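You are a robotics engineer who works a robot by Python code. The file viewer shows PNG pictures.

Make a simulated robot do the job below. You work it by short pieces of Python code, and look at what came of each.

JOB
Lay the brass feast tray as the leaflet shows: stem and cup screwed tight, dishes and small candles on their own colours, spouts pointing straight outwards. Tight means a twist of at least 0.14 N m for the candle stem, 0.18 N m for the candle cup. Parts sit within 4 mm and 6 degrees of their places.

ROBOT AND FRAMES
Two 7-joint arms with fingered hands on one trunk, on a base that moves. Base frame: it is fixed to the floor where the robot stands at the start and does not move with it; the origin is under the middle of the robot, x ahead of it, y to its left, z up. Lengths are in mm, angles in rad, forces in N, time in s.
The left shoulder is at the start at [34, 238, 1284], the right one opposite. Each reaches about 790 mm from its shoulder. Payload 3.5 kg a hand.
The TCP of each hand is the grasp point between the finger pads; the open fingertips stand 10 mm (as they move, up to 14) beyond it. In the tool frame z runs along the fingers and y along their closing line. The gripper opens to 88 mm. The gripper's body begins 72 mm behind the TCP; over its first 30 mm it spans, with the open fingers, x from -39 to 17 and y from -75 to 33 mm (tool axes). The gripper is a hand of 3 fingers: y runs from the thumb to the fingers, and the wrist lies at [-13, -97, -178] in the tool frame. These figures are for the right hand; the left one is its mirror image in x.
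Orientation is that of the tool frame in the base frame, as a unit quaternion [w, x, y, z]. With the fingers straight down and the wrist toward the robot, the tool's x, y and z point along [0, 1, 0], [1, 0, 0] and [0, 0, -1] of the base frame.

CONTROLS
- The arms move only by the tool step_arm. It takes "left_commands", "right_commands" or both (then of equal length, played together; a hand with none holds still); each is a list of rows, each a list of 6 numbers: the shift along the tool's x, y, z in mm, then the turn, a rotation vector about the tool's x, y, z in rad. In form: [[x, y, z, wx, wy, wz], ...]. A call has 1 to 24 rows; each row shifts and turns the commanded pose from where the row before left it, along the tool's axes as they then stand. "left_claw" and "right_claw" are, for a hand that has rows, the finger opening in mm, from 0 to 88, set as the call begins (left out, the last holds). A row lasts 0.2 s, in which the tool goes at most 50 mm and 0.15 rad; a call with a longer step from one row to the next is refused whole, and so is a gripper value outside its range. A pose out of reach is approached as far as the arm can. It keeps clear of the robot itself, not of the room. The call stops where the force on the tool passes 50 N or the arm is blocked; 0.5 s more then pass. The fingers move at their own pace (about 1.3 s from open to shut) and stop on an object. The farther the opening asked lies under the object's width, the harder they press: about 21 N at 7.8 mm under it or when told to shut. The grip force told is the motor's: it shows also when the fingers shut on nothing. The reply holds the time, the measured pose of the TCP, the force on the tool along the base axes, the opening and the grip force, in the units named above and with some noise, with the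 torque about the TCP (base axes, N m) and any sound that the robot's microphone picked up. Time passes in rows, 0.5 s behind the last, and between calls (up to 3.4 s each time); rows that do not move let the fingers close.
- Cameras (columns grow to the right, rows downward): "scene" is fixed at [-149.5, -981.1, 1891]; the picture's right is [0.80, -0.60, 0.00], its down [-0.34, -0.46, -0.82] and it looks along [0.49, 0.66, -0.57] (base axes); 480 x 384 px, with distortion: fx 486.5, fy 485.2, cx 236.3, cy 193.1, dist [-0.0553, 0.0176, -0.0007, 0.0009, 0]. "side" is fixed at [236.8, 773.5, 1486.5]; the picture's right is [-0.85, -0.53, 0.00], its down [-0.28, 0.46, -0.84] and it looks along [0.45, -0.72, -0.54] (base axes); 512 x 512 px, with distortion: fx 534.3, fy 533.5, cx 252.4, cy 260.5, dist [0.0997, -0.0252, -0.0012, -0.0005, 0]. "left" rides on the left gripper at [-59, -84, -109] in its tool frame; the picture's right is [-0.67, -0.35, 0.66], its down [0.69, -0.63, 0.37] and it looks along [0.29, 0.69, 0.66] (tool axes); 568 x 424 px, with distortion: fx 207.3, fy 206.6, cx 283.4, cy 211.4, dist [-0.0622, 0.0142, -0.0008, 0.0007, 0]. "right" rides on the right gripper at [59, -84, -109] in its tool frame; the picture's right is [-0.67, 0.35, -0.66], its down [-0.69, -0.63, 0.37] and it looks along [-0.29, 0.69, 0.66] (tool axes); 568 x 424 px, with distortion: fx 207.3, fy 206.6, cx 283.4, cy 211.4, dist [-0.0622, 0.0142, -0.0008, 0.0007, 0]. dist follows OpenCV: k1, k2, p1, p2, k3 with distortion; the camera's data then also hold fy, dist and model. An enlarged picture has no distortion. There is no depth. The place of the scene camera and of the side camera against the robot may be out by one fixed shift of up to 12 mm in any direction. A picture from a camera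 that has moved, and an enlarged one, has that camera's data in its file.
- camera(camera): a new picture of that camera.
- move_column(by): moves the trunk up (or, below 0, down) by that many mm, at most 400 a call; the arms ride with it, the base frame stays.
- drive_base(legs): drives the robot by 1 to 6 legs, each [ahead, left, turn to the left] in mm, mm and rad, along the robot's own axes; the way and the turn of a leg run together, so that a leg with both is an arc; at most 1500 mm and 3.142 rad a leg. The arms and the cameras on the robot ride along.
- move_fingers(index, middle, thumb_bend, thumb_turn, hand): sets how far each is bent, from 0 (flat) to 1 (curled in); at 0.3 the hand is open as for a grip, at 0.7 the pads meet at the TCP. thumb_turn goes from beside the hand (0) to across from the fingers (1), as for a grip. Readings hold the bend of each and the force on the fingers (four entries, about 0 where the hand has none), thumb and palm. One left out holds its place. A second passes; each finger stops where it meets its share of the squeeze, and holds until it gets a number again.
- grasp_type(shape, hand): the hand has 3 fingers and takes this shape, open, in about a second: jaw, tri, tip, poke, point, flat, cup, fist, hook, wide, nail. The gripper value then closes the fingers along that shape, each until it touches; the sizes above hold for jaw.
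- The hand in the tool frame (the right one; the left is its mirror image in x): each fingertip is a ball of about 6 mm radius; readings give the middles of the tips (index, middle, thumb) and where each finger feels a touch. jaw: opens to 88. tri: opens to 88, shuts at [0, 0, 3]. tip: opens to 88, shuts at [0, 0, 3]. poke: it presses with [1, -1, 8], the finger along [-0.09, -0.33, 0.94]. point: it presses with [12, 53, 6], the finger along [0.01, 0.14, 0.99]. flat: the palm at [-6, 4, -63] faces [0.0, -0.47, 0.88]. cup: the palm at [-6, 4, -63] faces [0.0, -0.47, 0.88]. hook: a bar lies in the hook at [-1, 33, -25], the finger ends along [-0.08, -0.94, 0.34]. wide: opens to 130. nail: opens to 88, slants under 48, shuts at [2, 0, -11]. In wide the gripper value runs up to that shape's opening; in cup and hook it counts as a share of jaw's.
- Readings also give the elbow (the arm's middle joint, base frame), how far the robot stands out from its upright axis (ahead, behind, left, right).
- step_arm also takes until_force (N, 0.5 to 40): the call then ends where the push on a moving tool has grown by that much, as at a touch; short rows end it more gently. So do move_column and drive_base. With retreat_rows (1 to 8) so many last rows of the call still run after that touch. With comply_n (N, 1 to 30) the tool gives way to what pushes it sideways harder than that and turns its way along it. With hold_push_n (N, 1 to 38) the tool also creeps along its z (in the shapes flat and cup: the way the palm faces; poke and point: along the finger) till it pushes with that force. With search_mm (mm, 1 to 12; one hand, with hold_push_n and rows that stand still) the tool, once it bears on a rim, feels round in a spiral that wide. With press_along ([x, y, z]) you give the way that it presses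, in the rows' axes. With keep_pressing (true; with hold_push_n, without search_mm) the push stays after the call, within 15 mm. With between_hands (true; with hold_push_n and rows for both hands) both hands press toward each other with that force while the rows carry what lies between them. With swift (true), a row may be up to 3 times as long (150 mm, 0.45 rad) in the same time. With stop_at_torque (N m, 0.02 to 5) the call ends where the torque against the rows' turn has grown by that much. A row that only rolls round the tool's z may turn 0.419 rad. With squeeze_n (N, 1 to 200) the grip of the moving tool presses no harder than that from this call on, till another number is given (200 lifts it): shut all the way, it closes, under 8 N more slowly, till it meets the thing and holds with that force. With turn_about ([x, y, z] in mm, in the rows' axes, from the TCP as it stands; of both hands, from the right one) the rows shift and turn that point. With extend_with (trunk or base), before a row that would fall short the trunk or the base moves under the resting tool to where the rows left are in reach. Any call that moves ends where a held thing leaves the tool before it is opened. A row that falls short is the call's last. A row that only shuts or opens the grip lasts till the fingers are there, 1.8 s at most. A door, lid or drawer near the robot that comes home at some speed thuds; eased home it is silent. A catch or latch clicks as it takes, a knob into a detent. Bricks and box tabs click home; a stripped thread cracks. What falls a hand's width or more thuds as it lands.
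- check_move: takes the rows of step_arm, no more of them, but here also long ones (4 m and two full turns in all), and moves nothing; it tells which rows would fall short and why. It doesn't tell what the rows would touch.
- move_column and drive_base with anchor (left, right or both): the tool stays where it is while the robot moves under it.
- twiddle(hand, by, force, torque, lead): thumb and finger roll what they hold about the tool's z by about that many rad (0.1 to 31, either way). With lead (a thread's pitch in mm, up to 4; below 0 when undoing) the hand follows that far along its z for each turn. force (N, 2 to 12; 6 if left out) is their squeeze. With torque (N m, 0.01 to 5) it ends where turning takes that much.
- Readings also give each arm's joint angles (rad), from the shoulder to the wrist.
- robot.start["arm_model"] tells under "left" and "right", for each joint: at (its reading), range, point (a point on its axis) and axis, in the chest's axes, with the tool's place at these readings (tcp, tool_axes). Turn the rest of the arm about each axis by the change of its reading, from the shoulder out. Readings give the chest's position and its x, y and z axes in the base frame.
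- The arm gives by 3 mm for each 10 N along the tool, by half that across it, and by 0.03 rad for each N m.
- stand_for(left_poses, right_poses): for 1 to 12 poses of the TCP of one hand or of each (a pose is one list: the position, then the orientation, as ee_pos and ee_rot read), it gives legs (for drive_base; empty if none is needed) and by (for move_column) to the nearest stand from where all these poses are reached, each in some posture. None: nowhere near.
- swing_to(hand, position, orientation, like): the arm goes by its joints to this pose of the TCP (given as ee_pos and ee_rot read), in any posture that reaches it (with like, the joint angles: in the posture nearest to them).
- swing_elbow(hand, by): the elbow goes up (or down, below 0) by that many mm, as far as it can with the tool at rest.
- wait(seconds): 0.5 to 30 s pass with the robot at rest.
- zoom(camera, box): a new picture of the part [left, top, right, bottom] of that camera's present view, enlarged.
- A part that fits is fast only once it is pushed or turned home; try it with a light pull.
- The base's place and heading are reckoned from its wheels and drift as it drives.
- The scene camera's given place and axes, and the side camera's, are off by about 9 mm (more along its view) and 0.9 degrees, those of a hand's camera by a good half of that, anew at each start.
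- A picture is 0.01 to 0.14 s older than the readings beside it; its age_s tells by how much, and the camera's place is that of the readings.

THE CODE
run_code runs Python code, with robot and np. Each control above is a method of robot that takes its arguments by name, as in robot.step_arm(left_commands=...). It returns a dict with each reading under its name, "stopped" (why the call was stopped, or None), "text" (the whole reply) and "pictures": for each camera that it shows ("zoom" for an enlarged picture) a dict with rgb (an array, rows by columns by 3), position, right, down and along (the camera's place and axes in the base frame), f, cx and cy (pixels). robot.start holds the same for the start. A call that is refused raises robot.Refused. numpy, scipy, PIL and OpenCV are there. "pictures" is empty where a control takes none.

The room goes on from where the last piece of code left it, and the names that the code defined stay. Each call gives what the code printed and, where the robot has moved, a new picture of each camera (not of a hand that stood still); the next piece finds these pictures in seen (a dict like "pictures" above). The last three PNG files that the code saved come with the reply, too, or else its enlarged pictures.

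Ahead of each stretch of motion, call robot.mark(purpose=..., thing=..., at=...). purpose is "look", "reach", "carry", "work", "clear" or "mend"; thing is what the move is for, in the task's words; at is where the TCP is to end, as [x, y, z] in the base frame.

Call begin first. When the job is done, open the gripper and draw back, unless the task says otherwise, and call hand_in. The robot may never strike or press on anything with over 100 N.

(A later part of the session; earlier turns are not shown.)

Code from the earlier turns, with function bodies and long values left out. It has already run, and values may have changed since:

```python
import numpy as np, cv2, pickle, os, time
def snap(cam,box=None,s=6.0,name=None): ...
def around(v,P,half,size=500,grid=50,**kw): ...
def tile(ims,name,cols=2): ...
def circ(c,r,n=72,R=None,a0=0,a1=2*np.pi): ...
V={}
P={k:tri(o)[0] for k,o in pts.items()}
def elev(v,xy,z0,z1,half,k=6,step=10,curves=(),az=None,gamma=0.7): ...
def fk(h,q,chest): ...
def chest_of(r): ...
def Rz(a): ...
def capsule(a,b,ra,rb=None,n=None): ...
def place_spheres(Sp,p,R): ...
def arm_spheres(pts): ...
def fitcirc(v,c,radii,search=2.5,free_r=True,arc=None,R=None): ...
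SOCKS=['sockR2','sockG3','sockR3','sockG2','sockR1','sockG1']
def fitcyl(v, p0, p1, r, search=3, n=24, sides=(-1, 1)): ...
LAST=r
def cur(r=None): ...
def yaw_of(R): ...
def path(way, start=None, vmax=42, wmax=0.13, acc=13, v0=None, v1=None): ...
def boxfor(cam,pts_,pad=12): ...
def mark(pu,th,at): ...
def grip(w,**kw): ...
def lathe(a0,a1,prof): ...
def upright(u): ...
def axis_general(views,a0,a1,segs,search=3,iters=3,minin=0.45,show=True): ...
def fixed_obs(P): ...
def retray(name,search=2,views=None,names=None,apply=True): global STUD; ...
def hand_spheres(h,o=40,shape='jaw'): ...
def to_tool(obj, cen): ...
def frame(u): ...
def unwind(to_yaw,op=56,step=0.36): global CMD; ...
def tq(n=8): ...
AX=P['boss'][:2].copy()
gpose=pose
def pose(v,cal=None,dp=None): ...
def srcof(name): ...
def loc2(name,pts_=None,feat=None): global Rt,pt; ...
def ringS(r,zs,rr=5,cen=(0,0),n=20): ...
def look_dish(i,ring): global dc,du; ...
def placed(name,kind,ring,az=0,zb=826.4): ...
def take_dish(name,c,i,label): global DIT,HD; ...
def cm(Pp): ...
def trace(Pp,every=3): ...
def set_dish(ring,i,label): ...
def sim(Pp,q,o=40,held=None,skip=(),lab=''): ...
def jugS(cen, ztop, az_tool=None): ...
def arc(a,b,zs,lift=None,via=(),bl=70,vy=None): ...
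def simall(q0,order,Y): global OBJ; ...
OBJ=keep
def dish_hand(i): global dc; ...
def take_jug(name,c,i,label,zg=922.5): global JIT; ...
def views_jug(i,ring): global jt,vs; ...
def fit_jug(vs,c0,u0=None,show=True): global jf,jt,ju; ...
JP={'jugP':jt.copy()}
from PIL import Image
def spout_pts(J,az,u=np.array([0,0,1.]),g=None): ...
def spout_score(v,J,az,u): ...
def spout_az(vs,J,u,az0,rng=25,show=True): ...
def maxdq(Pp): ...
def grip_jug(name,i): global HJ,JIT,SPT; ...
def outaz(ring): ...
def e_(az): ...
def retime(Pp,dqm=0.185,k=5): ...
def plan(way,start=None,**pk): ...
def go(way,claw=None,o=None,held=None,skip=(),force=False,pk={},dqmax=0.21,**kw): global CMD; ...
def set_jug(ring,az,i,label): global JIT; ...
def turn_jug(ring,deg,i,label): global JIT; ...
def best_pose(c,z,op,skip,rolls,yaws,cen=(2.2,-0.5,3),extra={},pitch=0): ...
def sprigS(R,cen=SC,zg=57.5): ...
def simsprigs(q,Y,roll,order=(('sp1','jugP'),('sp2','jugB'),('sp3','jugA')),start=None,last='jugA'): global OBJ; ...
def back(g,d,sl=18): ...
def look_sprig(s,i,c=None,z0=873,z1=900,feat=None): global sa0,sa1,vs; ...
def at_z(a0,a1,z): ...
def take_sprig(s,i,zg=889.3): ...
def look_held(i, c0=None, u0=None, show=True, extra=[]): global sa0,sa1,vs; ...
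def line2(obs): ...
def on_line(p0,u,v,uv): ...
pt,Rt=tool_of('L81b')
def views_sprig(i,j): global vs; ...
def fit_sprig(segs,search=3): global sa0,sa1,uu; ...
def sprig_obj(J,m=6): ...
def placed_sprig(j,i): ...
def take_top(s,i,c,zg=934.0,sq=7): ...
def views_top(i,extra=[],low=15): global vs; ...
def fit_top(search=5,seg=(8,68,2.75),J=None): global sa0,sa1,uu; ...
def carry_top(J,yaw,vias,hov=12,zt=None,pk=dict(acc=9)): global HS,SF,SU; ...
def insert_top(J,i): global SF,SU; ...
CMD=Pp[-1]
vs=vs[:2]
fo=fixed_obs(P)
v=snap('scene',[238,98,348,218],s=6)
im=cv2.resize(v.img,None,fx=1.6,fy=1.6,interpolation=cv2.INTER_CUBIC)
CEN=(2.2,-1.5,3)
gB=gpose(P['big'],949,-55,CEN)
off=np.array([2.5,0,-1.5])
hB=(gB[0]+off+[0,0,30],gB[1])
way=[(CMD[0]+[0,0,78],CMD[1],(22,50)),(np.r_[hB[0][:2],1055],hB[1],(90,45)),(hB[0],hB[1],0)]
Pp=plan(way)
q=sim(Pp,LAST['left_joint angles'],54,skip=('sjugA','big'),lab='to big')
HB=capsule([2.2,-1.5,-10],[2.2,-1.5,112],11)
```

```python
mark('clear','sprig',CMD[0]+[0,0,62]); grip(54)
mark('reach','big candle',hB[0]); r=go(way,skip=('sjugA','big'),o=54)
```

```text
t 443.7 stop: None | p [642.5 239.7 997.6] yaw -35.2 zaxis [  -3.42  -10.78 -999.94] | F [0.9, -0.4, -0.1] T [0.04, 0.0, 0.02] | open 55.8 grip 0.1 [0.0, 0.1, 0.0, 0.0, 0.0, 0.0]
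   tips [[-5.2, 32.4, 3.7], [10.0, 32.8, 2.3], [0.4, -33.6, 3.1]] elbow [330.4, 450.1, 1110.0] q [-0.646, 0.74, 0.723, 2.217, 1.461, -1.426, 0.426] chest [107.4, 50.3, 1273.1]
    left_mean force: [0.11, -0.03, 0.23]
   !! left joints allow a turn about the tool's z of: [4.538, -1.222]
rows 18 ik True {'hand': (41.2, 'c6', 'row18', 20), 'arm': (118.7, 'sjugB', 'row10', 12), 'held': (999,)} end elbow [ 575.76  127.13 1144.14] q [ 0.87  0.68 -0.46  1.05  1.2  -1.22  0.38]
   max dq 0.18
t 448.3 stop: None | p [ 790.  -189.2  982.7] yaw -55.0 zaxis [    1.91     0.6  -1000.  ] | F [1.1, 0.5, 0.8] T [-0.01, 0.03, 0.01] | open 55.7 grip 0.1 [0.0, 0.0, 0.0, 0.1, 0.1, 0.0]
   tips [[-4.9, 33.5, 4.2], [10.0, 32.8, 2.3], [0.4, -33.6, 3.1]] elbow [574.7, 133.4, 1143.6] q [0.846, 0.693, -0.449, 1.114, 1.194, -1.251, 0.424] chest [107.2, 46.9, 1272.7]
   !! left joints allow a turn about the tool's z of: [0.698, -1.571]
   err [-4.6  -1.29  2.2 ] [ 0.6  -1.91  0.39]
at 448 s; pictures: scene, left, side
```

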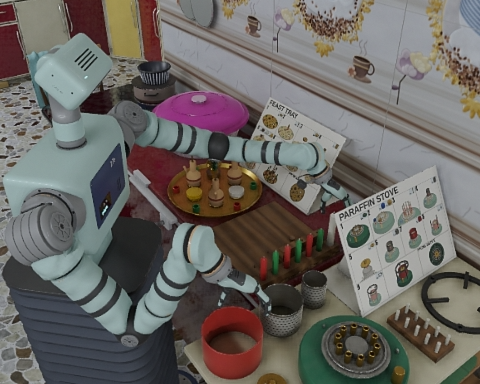

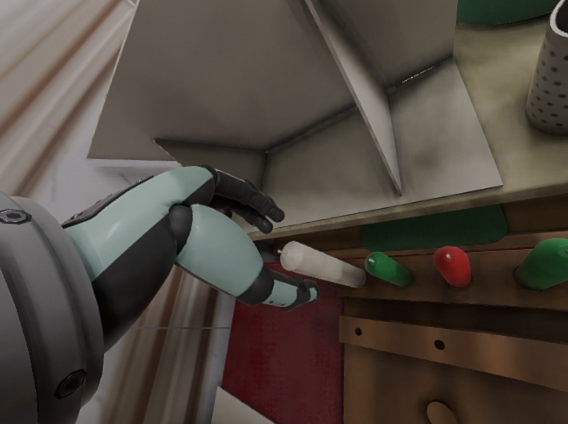

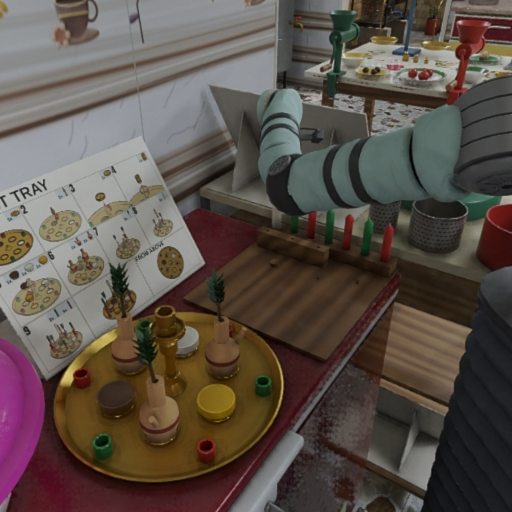

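```python
print(srcof('retray')); print(srcof('elev')); print(srcof('around')); print(srcof('lathe')); print(srcof('register')); print(srcof('tool_of')); print(srcof('fitcirc')); print(srcof('circ3d')); print(srcof('fit_jug'))
tb=[[AX[0]+dx,AX[1]+dy,zz] for dx in(-170,170) for dy in(-170,170) for zz in(826,)]+[[*JP[j][:2],1040] for j in JP]
snap('scene',boxfor('scene',tb,pad=4),name='C96'); snap('side',boxfor('side',tb,pad=4),name='S96')
Image.fromarray(V['C96'].img).save('a.png'); Image.fromarray(cv2.resize(V['S96'].img,None,fx=0.7,fy=0.7,interpolation=cv2.INTER_AREA)).save('b.png')
```

```text
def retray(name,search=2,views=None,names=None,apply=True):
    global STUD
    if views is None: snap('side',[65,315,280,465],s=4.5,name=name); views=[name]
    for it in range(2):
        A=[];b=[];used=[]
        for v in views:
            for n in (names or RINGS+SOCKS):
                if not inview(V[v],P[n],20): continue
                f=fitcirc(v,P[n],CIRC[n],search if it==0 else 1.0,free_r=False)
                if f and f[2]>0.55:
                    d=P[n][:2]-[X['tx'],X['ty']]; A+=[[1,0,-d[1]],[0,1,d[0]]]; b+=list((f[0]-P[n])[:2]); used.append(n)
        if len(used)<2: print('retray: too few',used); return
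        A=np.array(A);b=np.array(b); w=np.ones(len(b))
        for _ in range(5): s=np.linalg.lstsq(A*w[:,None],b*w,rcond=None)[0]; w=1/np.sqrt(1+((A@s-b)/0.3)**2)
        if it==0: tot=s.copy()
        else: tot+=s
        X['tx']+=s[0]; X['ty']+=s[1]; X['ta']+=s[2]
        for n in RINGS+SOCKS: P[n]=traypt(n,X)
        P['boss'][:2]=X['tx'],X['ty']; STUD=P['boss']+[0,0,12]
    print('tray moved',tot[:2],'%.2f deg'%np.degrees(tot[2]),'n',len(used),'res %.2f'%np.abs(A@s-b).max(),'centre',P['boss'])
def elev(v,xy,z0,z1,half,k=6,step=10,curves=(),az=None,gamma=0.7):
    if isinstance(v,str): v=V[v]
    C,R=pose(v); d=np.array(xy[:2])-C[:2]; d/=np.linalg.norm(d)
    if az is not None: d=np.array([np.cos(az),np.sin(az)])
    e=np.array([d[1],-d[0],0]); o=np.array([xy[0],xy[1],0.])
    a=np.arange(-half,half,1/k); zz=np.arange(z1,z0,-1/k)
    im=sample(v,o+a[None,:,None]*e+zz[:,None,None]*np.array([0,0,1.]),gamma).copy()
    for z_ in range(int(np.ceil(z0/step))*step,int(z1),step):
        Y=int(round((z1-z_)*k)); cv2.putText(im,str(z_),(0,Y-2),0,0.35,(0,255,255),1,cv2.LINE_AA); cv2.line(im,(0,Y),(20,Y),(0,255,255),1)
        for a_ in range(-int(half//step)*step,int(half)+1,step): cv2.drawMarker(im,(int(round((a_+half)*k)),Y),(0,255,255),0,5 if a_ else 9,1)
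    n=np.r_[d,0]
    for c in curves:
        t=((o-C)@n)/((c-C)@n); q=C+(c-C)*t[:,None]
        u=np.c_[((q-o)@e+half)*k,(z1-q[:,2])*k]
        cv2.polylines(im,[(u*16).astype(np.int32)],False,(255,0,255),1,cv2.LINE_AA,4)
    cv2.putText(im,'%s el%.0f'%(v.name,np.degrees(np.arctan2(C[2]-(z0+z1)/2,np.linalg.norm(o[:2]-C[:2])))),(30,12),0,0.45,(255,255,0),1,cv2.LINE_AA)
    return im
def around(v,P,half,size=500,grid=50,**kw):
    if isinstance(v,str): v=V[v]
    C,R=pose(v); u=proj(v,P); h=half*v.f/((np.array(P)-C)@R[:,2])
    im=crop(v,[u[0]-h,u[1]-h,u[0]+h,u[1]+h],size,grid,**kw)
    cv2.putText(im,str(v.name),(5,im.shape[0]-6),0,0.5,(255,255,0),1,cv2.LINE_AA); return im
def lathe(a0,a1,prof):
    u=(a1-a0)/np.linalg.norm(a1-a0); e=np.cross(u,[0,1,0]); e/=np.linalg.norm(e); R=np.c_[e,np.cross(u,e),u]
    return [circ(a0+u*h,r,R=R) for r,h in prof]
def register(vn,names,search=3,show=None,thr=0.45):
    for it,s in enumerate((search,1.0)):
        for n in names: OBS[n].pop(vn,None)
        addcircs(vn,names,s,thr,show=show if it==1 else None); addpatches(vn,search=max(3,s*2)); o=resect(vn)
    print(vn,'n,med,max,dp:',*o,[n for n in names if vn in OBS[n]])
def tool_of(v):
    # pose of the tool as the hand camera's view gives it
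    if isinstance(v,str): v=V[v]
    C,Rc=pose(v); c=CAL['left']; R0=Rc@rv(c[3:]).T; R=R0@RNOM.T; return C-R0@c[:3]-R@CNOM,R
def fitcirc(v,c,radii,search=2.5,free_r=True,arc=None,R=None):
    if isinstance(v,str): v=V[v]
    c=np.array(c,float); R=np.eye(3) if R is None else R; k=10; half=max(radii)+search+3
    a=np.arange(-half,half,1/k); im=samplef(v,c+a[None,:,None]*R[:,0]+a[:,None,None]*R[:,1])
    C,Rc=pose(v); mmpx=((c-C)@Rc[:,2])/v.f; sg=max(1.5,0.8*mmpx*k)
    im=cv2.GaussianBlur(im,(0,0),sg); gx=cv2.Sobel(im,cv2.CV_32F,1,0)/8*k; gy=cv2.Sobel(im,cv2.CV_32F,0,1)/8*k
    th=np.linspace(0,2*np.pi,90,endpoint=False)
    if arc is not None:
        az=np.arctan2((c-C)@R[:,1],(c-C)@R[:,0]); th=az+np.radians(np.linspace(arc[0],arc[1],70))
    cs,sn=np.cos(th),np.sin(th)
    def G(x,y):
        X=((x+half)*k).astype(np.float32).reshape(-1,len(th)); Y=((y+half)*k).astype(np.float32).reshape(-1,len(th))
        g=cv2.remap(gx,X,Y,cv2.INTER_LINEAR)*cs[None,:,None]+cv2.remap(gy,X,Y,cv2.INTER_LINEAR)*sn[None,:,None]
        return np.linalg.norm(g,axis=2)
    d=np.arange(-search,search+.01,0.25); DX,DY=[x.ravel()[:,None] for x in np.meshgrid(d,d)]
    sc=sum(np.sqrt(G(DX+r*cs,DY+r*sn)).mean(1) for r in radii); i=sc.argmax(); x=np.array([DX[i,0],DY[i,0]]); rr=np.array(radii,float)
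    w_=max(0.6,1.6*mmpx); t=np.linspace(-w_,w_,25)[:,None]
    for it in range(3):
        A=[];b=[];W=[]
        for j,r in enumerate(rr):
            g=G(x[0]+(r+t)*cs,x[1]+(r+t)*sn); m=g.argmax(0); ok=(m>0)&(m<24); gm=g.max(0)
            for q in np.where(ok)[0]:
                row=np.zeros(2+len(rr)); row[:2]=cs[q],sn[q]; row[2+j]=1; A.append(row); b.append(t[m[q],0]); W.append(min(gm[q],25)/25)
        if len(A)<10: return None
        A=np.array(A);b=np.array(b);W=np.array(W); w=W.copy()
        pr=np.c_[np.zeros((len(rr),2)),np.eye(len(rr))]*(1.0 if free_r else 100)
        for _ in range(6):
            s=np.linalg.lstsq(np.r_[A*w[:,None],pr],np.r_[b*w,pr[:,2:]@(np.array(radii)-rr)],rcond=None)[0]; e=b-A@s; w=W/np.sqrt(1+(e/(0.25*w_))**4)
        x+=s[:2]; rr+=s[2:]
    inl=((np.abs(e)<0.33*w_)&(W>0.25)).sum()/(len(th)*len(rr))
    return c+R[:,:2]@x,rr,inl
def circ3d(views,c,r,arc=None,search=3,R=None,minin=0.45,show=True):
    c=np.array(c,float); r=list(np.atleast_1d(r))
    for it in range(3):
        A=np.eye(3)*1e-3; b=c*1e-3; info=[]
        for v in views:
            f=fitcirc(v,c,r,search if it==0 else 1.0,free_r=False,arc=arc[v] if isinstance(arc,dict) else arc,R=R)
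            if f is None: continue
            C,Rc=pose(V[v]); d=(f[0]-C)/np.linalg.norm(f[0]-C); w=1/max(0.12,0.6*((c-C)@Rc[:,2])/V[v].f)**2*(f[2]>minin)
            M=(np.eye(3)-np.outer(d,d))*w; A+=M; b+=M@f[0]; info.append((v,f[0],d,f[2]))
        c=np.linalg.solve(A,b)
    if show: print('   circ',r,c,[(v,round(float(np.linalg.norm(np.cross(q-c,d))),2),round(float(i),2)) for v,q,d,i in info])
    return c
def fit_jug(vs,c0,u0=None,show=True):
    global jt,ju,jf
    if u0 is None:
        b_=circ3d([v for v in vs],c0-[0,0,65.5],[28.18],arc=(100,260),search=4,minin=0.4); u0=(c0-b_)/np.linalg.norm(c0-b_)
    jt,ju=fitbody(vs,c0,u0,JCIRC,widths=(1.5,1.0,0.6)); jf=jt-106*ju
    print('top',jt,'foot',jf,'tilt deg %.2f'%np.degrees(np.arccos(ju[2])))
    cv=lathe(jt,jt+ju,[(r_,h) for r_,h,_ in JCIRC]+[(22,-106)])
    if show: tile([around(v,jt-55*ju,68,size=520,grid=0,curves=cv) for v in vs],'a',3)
at 448 s; pictures: a.png, b.png
```

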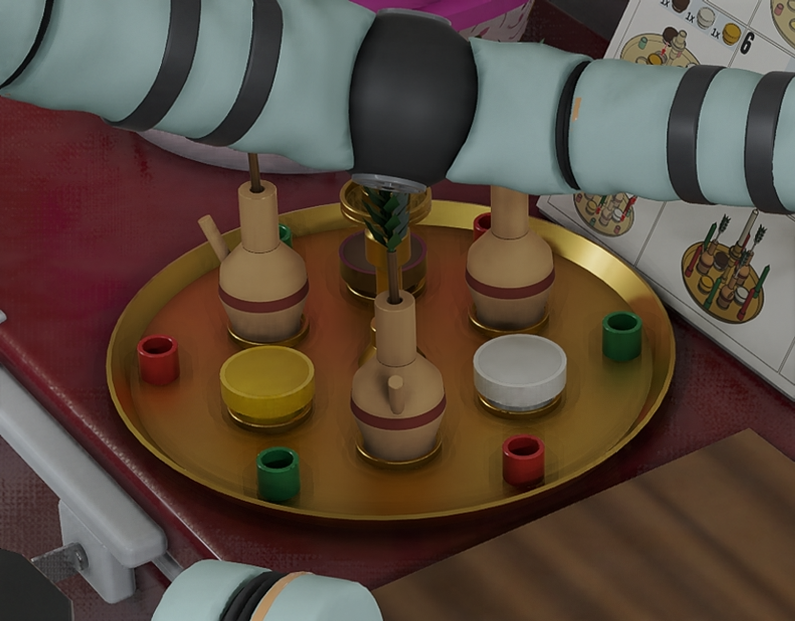

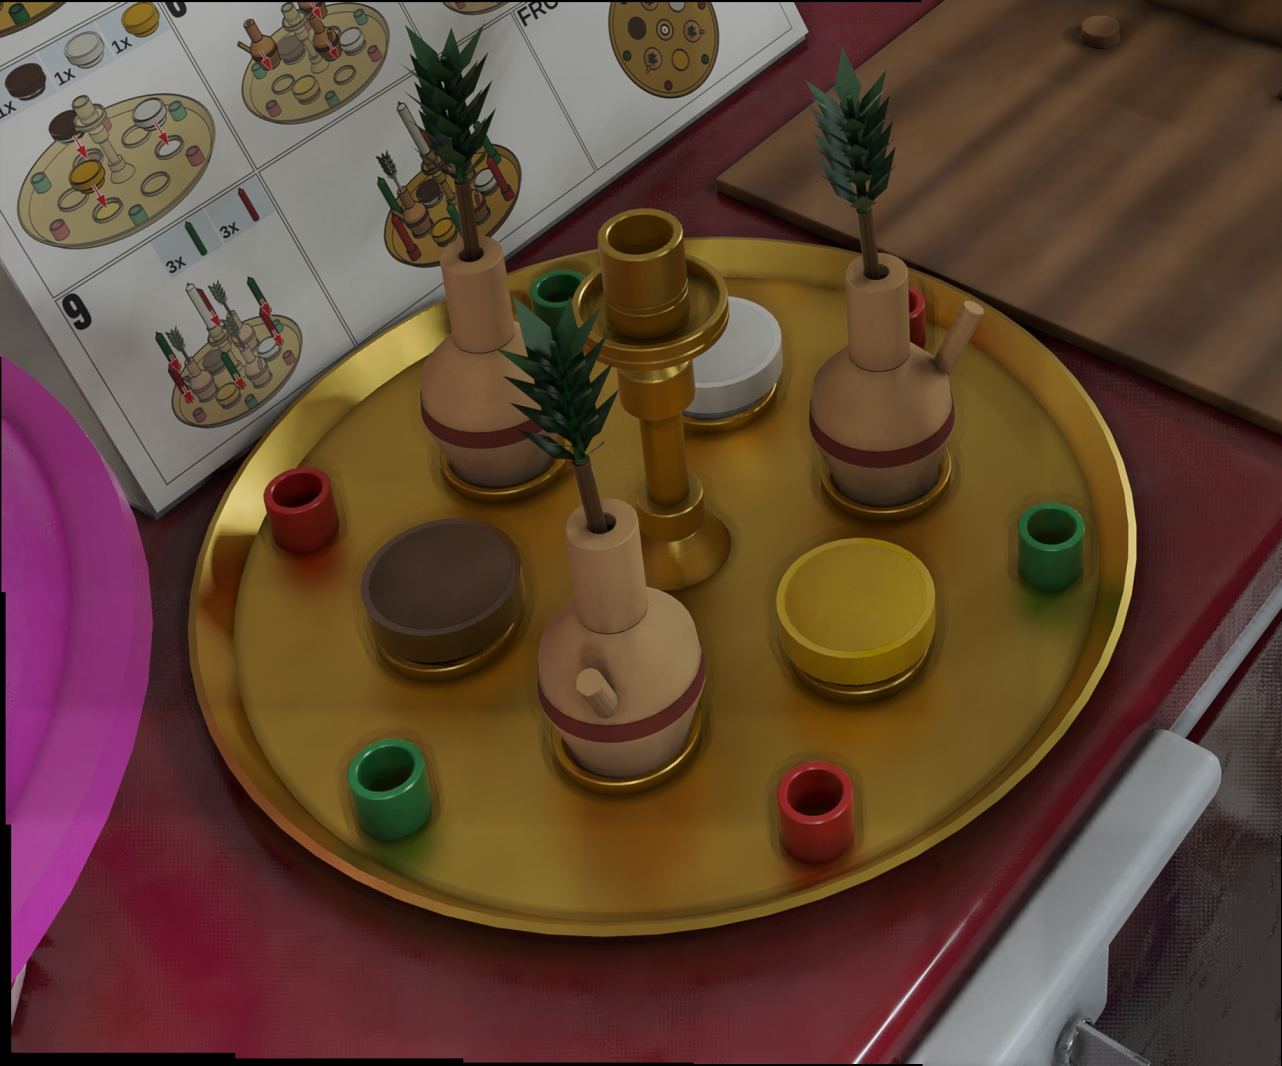

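```python
retray('x',views=['S96','C96'],names=SOCKS)
f=fitcirc('S96',[AX[0],AX[1],982.1],[11.45,15],2,free_r=True); print(f)
f=fitcyl('S96',[AX[0],AX[1],960],[AX[0],AX[1],980],15,2); print(f)
p_,R_=cur()
loc2('L97',pts_=[[*P['big'][:2],856],[*P['big'][:2],990],[*P['c5'][:2],856],[*P['c5'][:2],946]],feat=SOCKS)
B0=np.array([*P['big'][:2],830.]); 
a0,a1=axis_general(['L97','C95','C0','S0'],B0,B0+[0,0,143],[(35,135,11)],search=4,minin=0.3)
f=fitcyl('L97',B0+[0,0,35],B0+[0,0,135],11,4); print(f)
cv=lathe(B0,B0+[0,0,1],[(11,26),(11,143),(1,156)])+lathe(np.r_[P['c6'][:2],830],np.r_[P['c6'][:2],831],[(9,26),(9,103),(1,116)])
tile([around('L97',B0+[0,0,100],75,size=700,grid=0,curves=cv),around('C95',B0+[0,0,80],95,size=700,grid=0,curves=cv)],'a',2)
```

```text
tray moved [0.   0.05] 0.02 deg n 9 res 0.25 centre [686.78 321.68 842.44]
(array([686.87, 321.63, 982.1 ]), array([11.3, 15. ]), np.float64(0.9222222222222223))
{'q0': array([686.82, 321.68, 960.  ]), 'q1': array([686.88, 321.74, 980.  ]), 'e': array([-0.71, -0.7 ,  0.  ]), 'C': array([ 237.92,  775.31, 1476.51]), 'dr': np.float64(-0.022313561449694715), 'inl': np.float64(0.8333333333333334), 'off': array([-0.06, -0.15]), 'view': 'S96', 'mmpx': np.float64(0.24948010613562058)}
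   (no features) tool [ 790.58 -188.87  982.52] cmd-tool [ 4.03  0.96 -2.02]
   L97 (35, 135, 11) off [0.   0.02] dr -0.06 inl 1.00 
   C95 (35, 135, 11) off [-0.36 -0.35] dr 0.03 inl 0.90 
   C0 (35, 135, 11) off [0.14 0.16] dr 0.04 inl 0.88 
   S0 (35, 135, 11) off [-0.87 -0.64] dr 0.02 inl 0.58 
   axis [ 792.26 -186.01  830.  ] [ 792.35 -185.8   973.  ] dir [   0.61    1.47 1000.  ]
{'q0': array([ 792.81, -186.15,  865.  ]), 'q1': array([ 792.87, -185.96,  965.  ]), 'e': array([-0.3 , -0.95,  0.  ]), 'C': array([ 694.52, -154.2 , 1089.84]), 'dr': np.float64(0.004169303907018014), 'inl': np.float64(1.0), 'off': array([0.77, 0.57]), 'view': 'L97', 'mmpx': np.float64(0.15355004744869094)}
at 448 s; pictures: a.png
```

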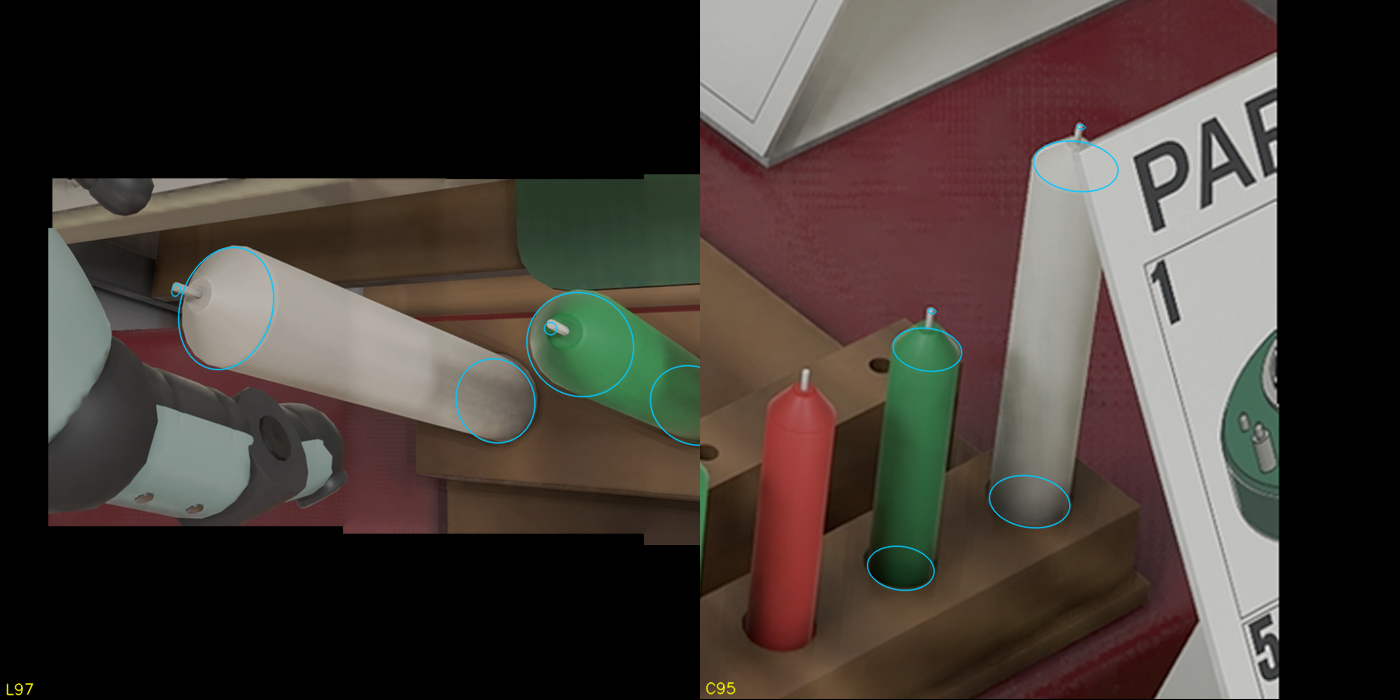

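```python
BIG=np.array([792.7,-186.0]); OBJ['big']=[(BIG[0],BIG[1],11,830,975),(BIG[0],BIG[1],5,975,980),(BIG[0],BIG[1],1.5,980,987)]
d=to_tool([*BIG,942],CEN); print(d)
way=[(CMD[0]+[d[0],d[1],-14],CMD[1],8),(CMD[0]+d,CMD[1],0)]
Pp=plan(way,acc=8); sim(Pp,LAST['left_joint angles'],54)
mark('reach','big candle',CMD[0]+d); r=go(way,pk=dict(acc=8),o=54)
loc2('L98',pts_=[[*BIG,856],[*BIG,990]],feat=SOCKS)
f=fitcyl('L98',[*BIG,865],[*BIG,925],11,4); print(f)
print('axis in tool',(np.r_[BIG,942]-pt)@Rt, (f['q1']-pt)@Rt)
```

```text
[  1.18   0.37 -37.52]
         n4 ok=1 {'hand': (12, 'big', 4), 'arm': (106, 'sjugA', 2), 'held': (999,)} lim (0.94, 4) |q6|>1.12 dq 0.04 elb [ 568.  121. 1131.] [ 0.8  0.6 -0.5  1.   1.2 -1.1  0.3]
rows 4 ik True {'hand': (11.7, 'big', 'row4', 7), 'arm': (106.0, 'sjugA', 'row3', 12), 'held': (999,)} end elbow [ 568.03  120.63 1131.17] q [ 0.84  0.64 -0.46  0.97  1.16 -1.12  0.3 ]
   max dq 0.04
t 449.5 stop: None | p [ 791.4 -187.1  945.6] yaw -55.0 zaxis [    1.91     0.6  -1000.  ] | F [-0.2, -0.1, -0.9] T [0.04, 0.05, -0.02] | open 55.7 grip 0.0 [0.1, 0.0, 0.0, 0.1, 0.0, 0.0]
   tips [[-4.9, 33.5, 4.2], [10.0, 32.8, 2.3], [0.4, -33.6, 3.1]] elbow [567.1, 127.5, 1129.7] q [0.82, 0.653, -0.463, 1.033, 1.15, -1.147, 0.349] chest [107.1, 46.8, 1272.7]
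   !! left joints allow a turn about the tool's z of: [0.698, -1.571]
   err [-4.39  0.44  2.62] [ 0.6  -1.91  0.39]
   (no features) tool [ 791.45 -187.66  945.35] cmd-tool [ 4.34  0.12 -2.36]
{'q0': array([ 793.08, -184.88,  865.  ]), 'q1': array([ 793.08, -184.9 ,  925.  ]), 'e': array([-0.32, -0.95,  0.  ]), 'C': array([ 695.37, -152.8 , 1052.59]), 'dr': np.float64(-0.05466339352077085), 'inl': np.float64(1.0), 'off': array([-1.18, -1.16]), 'view': 'L98', 'mmpx': np.float64(0.14428927981853557)}
axis in tool [ 1.97 -0.64  3.35] [ 2.88 -1.33 20.35]
at 450 s; pictures: scene, left, side, 2396_zoom.png, 2397_zoom.png, 2398_zoom.png
```

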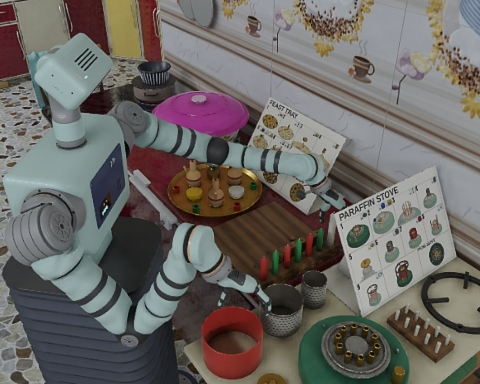

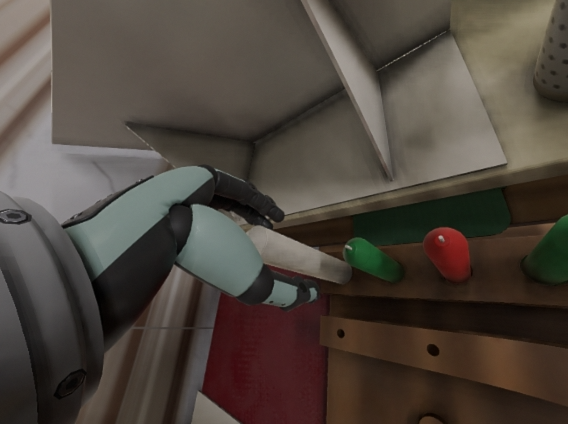

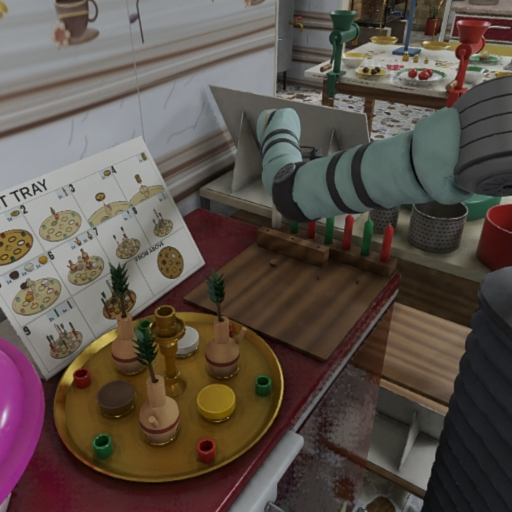

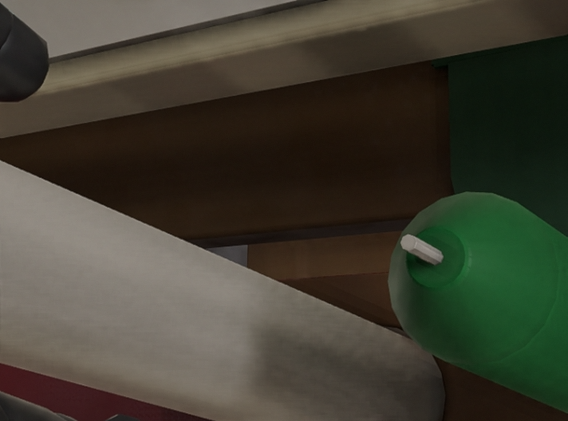

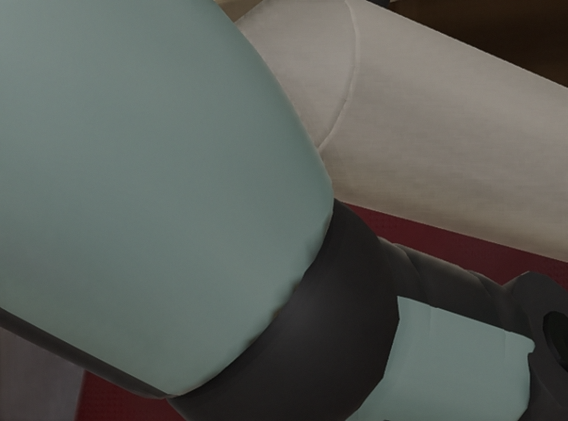

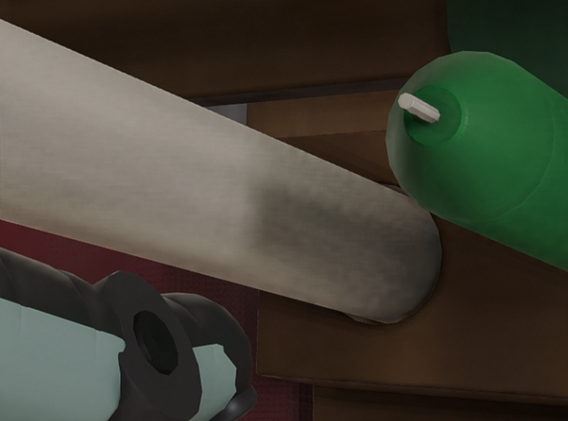

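```python
mark('reach','big candle',CMD[0]); r=grip(0,squeeze_n=12)
loc2('L99',pts_=[[*BIG,856],[*BIG,990]],feat=SOCKS)
snap('scene',boxfor('scene',[[*BIG,850],[*BIG,990]],pad=14),name='C99')
a0,a1=axis_general(['L99','C99'],np.r_[BIG,830],np.r_[BIG,973],[(35,95,11)],search=4,minin=0.3)
print('foot in tool',(a0-pt)@Rt,'top',(a1-pt)@Rt)
cv=lathe(a0,a1,[(11,26),(11,143),(1,156)])
tile([around('L99',B0+[0,0,100],75,size=600,grid=0,curves=cv),around('C99',B0+[0,0,90],85,size=600,grid=0,curves=cv)],'a',2)
```

```text
t 451.8 stop: None | p [ 791.7 -186.8  945.5] yaw -55.0 zaxis [    1.91     0.6  -1000.  ] | F [-0.9, 0.5, 0.5] T [0.01, -0.03, -0.01] | open 13.1 grip 8.4 [4.4, 4.4, 0.0, 0.1, 8.3, 0.0]
   tips [[-6.2, 9.4, 2.4], [8.9, 10.4, 4.2], [-0.3, -18.2, 3.4]] elbow [567.0, 130.5, 1129.2] q [0.82, 0.653, -0.463, 1.035, 1.148, -1.147, 0.351] chest [107.3, 46.9, 1272.7]
    left_mean force: [-0.01, 0.08, -0.15]
    left_touch: [[-5.1, 5.8, 3.2], [9.2, 7.6, 3.9], [1.2, -14.3, 2.4]]
   !! left joints allow a turn about the tool's z of: [0.698, -1.571]
   (no features) tool [ 791.73 -187.32  945.21] cmd-tool [ 4.06 -0.22 -2.23]
   L99 (35, 95, 11) off [-0.03 -0.02] dr -0.02 inl 0.90 
   C99 (35, 95, 11) off [-0.01 -0.01] dr -0.02 inl 1.00 
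   axis [ 792.16 -184.81  829.99] [ 792.58 -183.08  972.98] dir [  2.94  12.11 999.92]
foot in tool [  1.53  -1.82 115.22] top [  3.18  -2.98 -27.76]
at 452 s; pictures: scene, left, side, a.png
```

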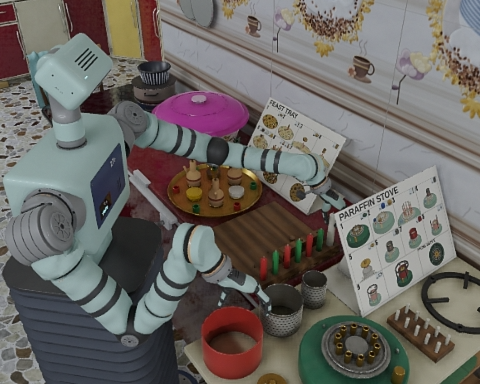

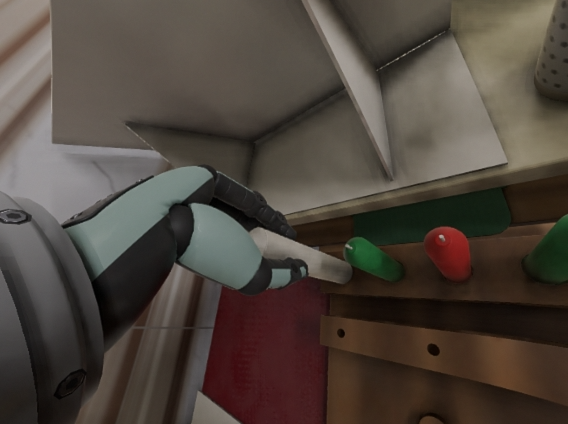

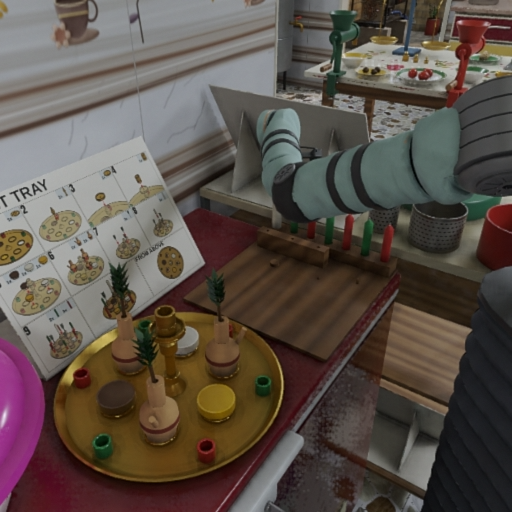

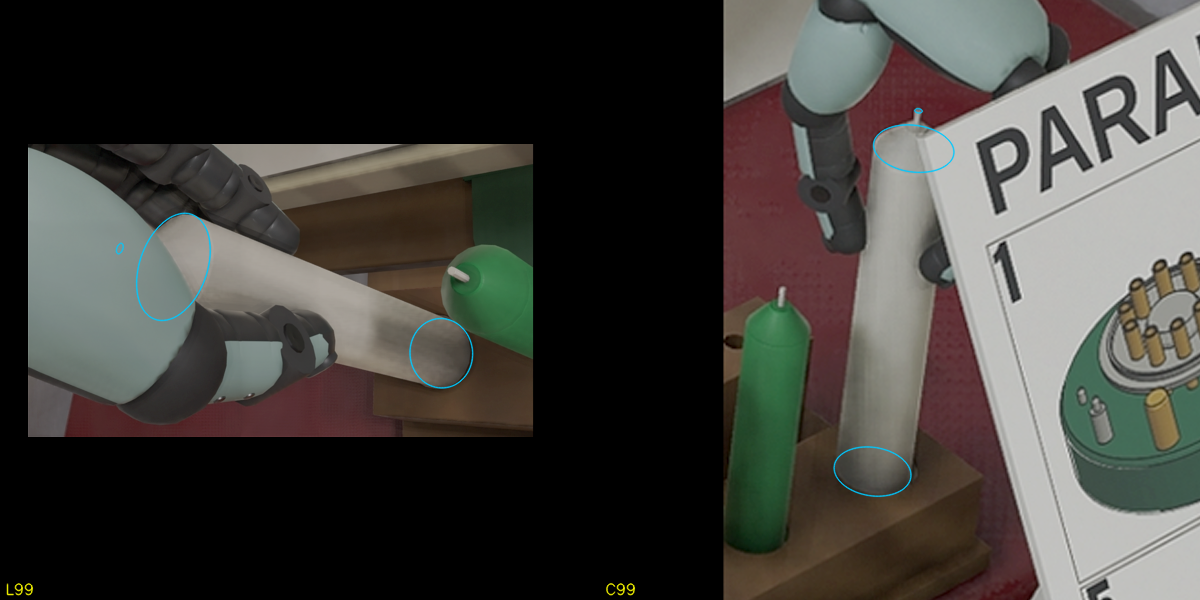

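```python
def sight(pe,Re,q,X_,o=24):
    ch=chest_of(LAST); S_=np.vstack([arm_spheres(fk('left',q,ch)[2]),place_spheres(hand_spheres('left',o),pe,Re)]); out=[]
    for vn in('C0','S0'):
        C=pose(V[vn])[0]; u=(X_-C); Ln=np.linalg.norm(u); u=u/Ln; t=np.clip((S_[:,:3]-C)@u,0,Ln)
        out.append(round(float((np.linalg.norm(S_[:,:3]-C-t[:,None]*u,axis=1)-S_[:,3]).min())))
    return out
SF=(a0-pt)@Rt; SU=(a1-a0)@Rt/143; uu=(a1-a0)/143
HB=capsule(SF+SU*11,SF+SU*135,11)
CUP=np.array([686.87,321.65,982.1])
def carry_big(yw,hov=13):
    R1=upright(uu)@CMD[1]; R1=Rz(np.radians(yw-yaw_of(R1)))@R1; p1=CUP+[0,0,hov]-R1@SF+[2.5,0.3,-1.0]
    return [(CMD[0]+[0,0,85],CMD[1],(42,60)),(np.r_[735,70,1128],None,90),(p1+[0,0,20],R1,(60,14)),(p1,R1,0)],p1,R1
for yw in(-60,-45,-30,-15):
    way,p1,R1=carry_big(yw); Pp=plan(way,acc=9,vmax=38); q=sim(Pp[4:],LAST['left_joint angles'],24,HB,skip=('big',),lab=str(yw)); print('   dq',maxdq(Pp),'sight',sight(p1,R1,q,CUP),sight(p1,R1,q,CUP+[0,0,60]))
print([np.round(p[0]) for p in Pp])
```

```text
-60      n18 ok=1 {'hand': (71, 'c6', 0), 'arm': (86, 'sjugA', 2), 'held': (12, 'cup', 18)} lim (0.54, 1) |q6|>1.33 dq 0.18 elb [ 395.  465. 1171.] [-0.6  1.   1.1  1.8  2.2 -1.8 -0.1]
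   dq 0.18143363352127231 sight [95, 24] [46, 9]
-45      n18 ok=1 {'hand': (71, 'c6', 0), 'arm': (85, 'sjugA', 2), 'held': (12, 'cup', 18)} lim (0.52, 1) |q6|>1.34 dq 0.18 elb [ 382.  467. 1164.] [-0.6  1.   1.1  1.9  2.  -1.7  0.2]
   dq 0.18400633103308894 sight [98, 31] [49, 18]
-30      n18 ok=1 {'hand': (71, 'c6', 0), 'arm': (85, 'sjugA', 2), 'held': (12, 'cup', 18)} lim (0.46, 4) |q6|>1.34 dq 0.18 elb [ 373.  468. 1160.] [-0.6  0.9  1.1  2.   1.8 -1.7  0.5]
   dq 0.18599288891278126 sight [100, 41] [50, 29]
-15      n18 ok=1 {'hand': (72, 'c6', 0), 'arm': (85, 'sjugA', 2), 'held': (12, 'cup', 18)} lim (0.4, 4) |q6|>1.34 dq 0.18 elb [ 372.  469. 1161.] [-0.7  0.9  1.1  2.1  1.7 -1.7  0.8]
   dq 0.1867818484232368 sight [98, 49] [48, 40]
[array([ 796., -188.,  943.]), array([ 796., -188.,  950.]), array([ 796., -188.,  965.]), array([ 796., -187.,  988.]), array([ 793., -178., 1016.]), array([ 788., -153., 1039.]), array([ 780., -121., 1054.]), array([ 772.,  -89., 1066.]), array([ 765.,  -56., 1079.]), array([ 757.,  -24., 1092.]), array([ 749.,    9., 1104.]), array([ 742.,   43., 1113.]), array([ 736.,   74., 1120.]), array([ 730.,  103., 1125.]), array([ 723.,  136., 1128.]), array([ 717.,  172., 1129.]), array([ 711.,  207., 1129.]), array([ 705.,  241., 1129.]), array([ 700.,  271., 1129.]), array([ 696.,  295., 1127.]), array([ 693.,  312., 1123.]), array([ 691.,  319., 1114.]), array([ 691.,  319., 1109.])]
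at 452 s; pictures: none, as the robot has not moved
```

```python
way,p1,R1=carry_big(-30); OBJ.pop('big'); 
mark('carry','big candle',p1-[0,0,35]); r=go(way,held=HB,skip=('cblock',),pk=dict(acc=9,vmax=38),o=24)
def views_c(i,L,extra=[],low=20):
    global vs
    p,R=cur(); A=p+R@SF; B=A+R@SU*L
    loc2('L%d'%i,pts_=[A-[0,0,low],(A+B)/2,B]+extra,feat=SOCKS)
    snap('scene',boxfor('scene',[A-[0,0,low+10],B],pad=14),name='C%d'%i); snap('side',boxfor('side',[A-[0,0,low+10],B],pad=20),name='S%d'%i); vs=['L%d'%i,'C%d'%i,'S%d'%i]
views_c(100,156,[CUP+[30,0,-30],CUP+[-30,0,-30],CUP+[0,30,-30],CUP+[0,-30,-30]])
A=pt+Rt@SF; a0,a1=axis_general(vs,A,A+Rt@SU*143,[(8,90,11)],search=6,minin=0.4); uu=(a1-a0)/143
print('foot',a0,'in tool',(a0-pt)@Rt,'lean',np.degrees(np.arccos(uu[2])),'off',a0-CUP)
cv=lathe(a0,a1,[(11,0),(11,143),(1,156)])+[circ(CUP,11.4),circ(CUP,15)]
tile([around(v,a0+uu*25,65,size=560,grid=0,gamma=0.6,curves=cv) for v in vs],'a',3)
```

```text
rows 22 ik True {'hand': (25.5, 'c6', 'row0', 19), 'arm': (85.2, 'sjugA', 'row6', 12), 'held': (11.9, 'cup', 'row22', 0)} end elbow [ 373.12  468.47 1160.91] q [-0.65  0.95  1.09  2.    1.83 -1.71  0.47]
   max dq 0.19
t 456.6 stop: None | p [ 688.2  318.4 1111.3] yaw -30.0 zaxis [   1.93   12.66 -999.92] | F [-0.5, -0.4, 0.0] T [-0.01, 0.02, 0.03] | open 13.0 grip 8.2 [3.8, 5.1, 0.0, 0.0, 8.3, 0.0]
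   tips [[-5.1, 10.3, 3.2], [10.0, 11.0, 4.3], [-0.6, -15.5, 2.2]] elbow [375.2, 461.9, 1153.1] q [-0.606, 0.916, 1.108, 2.026, 1.847, -1.784, 0.503] chest [107.5, 50.7, 1272.8]
    left_touch: [[-2.2, 5.4, 3.0], [8.6, 6.6, 2.6], [0.3, -12.9, 3.1]]
   !! left joints allow a turn about the tool's z of: [1.396, -1.745]
   err [-2.26  0.1   2.02] [ 0.44 -4.38  0.04]
L100 n,med,max,dp: 10 0.19 0.4 [-0.89  0.97  0.36] [-0.49  0.14 -1.05] ['sockR2', 'sockR3', 'sockG2', 'sockR1', 'sockG1']
   tool [ 687.06  319.38 1111.68] z [   1.5    13.02 -999.91] read-tool [ 1.14 -0.98 -0.38] cmd-tool [ 3.4  -1.08 -2.39]
   L100 (8, 90, 11) off [-0.02 -0.04] dr -0.03 inl 0.98 
   C100 (8, 90, 11) off [0.07 0.24] dr 0.05 inl 0.96 
   S100 (8, 90, 11) off [-0.  0.] dr 0.01 inl 0.92 
   axis [684.51 319.99 996.61] [ 687.45  325.61 1139.47] dir [ 20.58  39.32 999.01]
foot [684.51 319.99 996.61] in tool [ -2.14  -1.91 115.06] lean 2.5434872779017663 off [-2.36 -1.66 14.51]
at 457 s; pictures: scene, left, side, a.png
```

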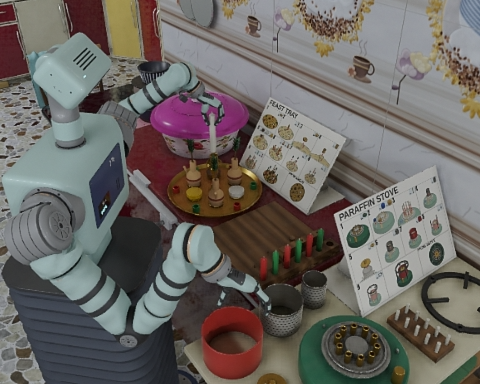

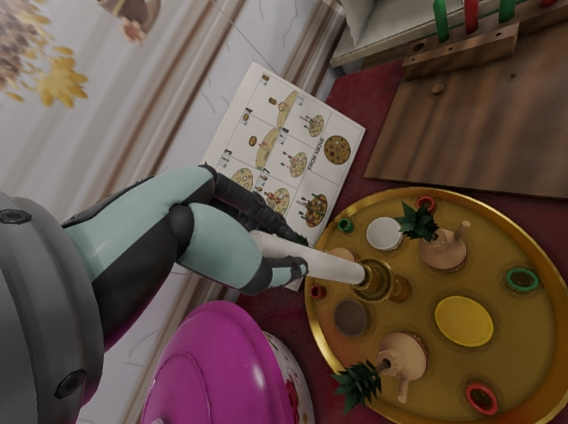

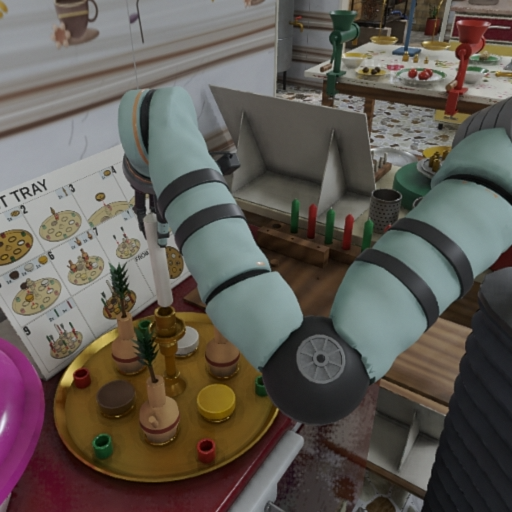

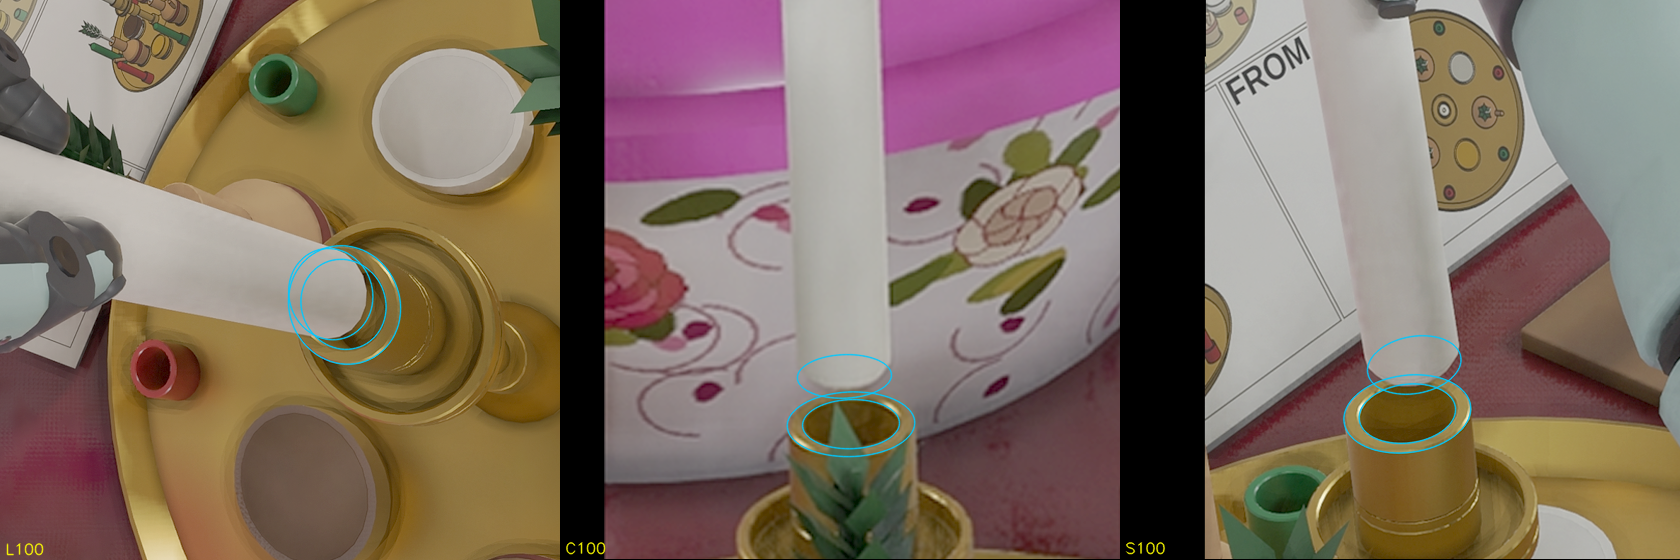

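```python
tile([elev(v,a0,970,1020,20,k=14,step=5,gamma=0.8) for v in ['C100','S100']],'a',2)
for h in (0,1,2,3,4,5):
    for r_ in (9,10,11):
        c=a0+uu*h; f=fitcirc('C100',c,[r_],0.5,free_r=False,arc=(110,250)); g=fitcirc('S100',c,[r_],0.5,free_r=False,arc=(110,250))
        print(h,r_,None if f is None else (np.round(f[0]-c,1),round(f[2],2)),None if g is None else (np.round(g[0]-c,1),round(g[2],2)))
```

```text
0 9 None (array([ 0.9, -0.3,  0. ]), np.float64(0.87))
0 10 (array([ 1.5, -2.6,  0. ]), np.float64(0.36)) (array([ 1. , -1.4,  0. ]), np.float64(0.54))
0 11 (array([ 2.3, -1.9,  0. ]), np.float64(0.37)) (array([ 0.6, -0.1,  0. ]), np.float64(0.23))
1 9 (array([0.9, 1.2, 0. ]), np.float64(0.77)) (array([-0. ,  0.6,  0. ]), np.float64(0.87))
1 10 (array([0.5, 0.7, 0. ]), np.float64(0.16)) (array([ 0.3, -0.5,  0. ]), np.float64(0.61))
1 11 None (array([ 0.4, -1.5,  0. ]), np.float64(0.5))
2 9 (array([ 0. , -0.3,  0. ]), np.float64(0.77)) (array([-0.9,  1. ,  0. ]), np.float64(0.36))
2 10 (array([-0.2,  0.7,  0. ]), np.float64(0.59)) (array([0.1, 1. , 0. ]), np.float64(0.69))
2 11 (array([-0.3,  1.8,  0. ]), np.float64(0.54)) (array([-0.5, -0.6,  0. ]), np.float64(0.44))
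3 9 (array([-0.9, -1.8,  0. ]), np.float64(0.76)) (array([0.3, 0.8, 0. ]), np.float64(0.6))
3 10 (array([-1.1, -0.8,  0. ]), np.float64(0.59)) (array([-0.8,  1.2,  0. ]), np.float64(0.54))
3 11 (array([-1.2,  0.3,  0. ]), np.float64(0.54)) (array([-1.3,  0.2,  0. ]), np.float64(0.46))
4 9 (array([-1.4, -2.9,  0. ]), np.float64(0.59)) (array([-0.1, -0.4,  0. ]), np.float64(0.17))
4 10 (array([-1.8, -2.2,  0. ]), np.float64(0.57)) (array([-1.,  0.,  0.]), np.float64(0.31))
4 11 (array([-2.2, -1.2,  0. ]), np.float64(0.53)) (array([-0.5,  0.8,  0. ]), np.float64(0.33))
5 9 (array([-0.9, -0.4,  0. ]), np.float64(0.2)) (array([ 0.1, -1. ,  0. ]), np.float64(0.14))
5 10 (array([-1.9, -3. ,  0. ]), np.float64(0.54)) (array([0.3, 1.6, 0. ]), np.float64(0.14))
5 11 (array([-3.1, -2.6,  0. ]), np.float64(0.51)) (array([-1. ,  1.3,  0. ]), np.float64(0.33))
at 457 s; pictures: a.png
```

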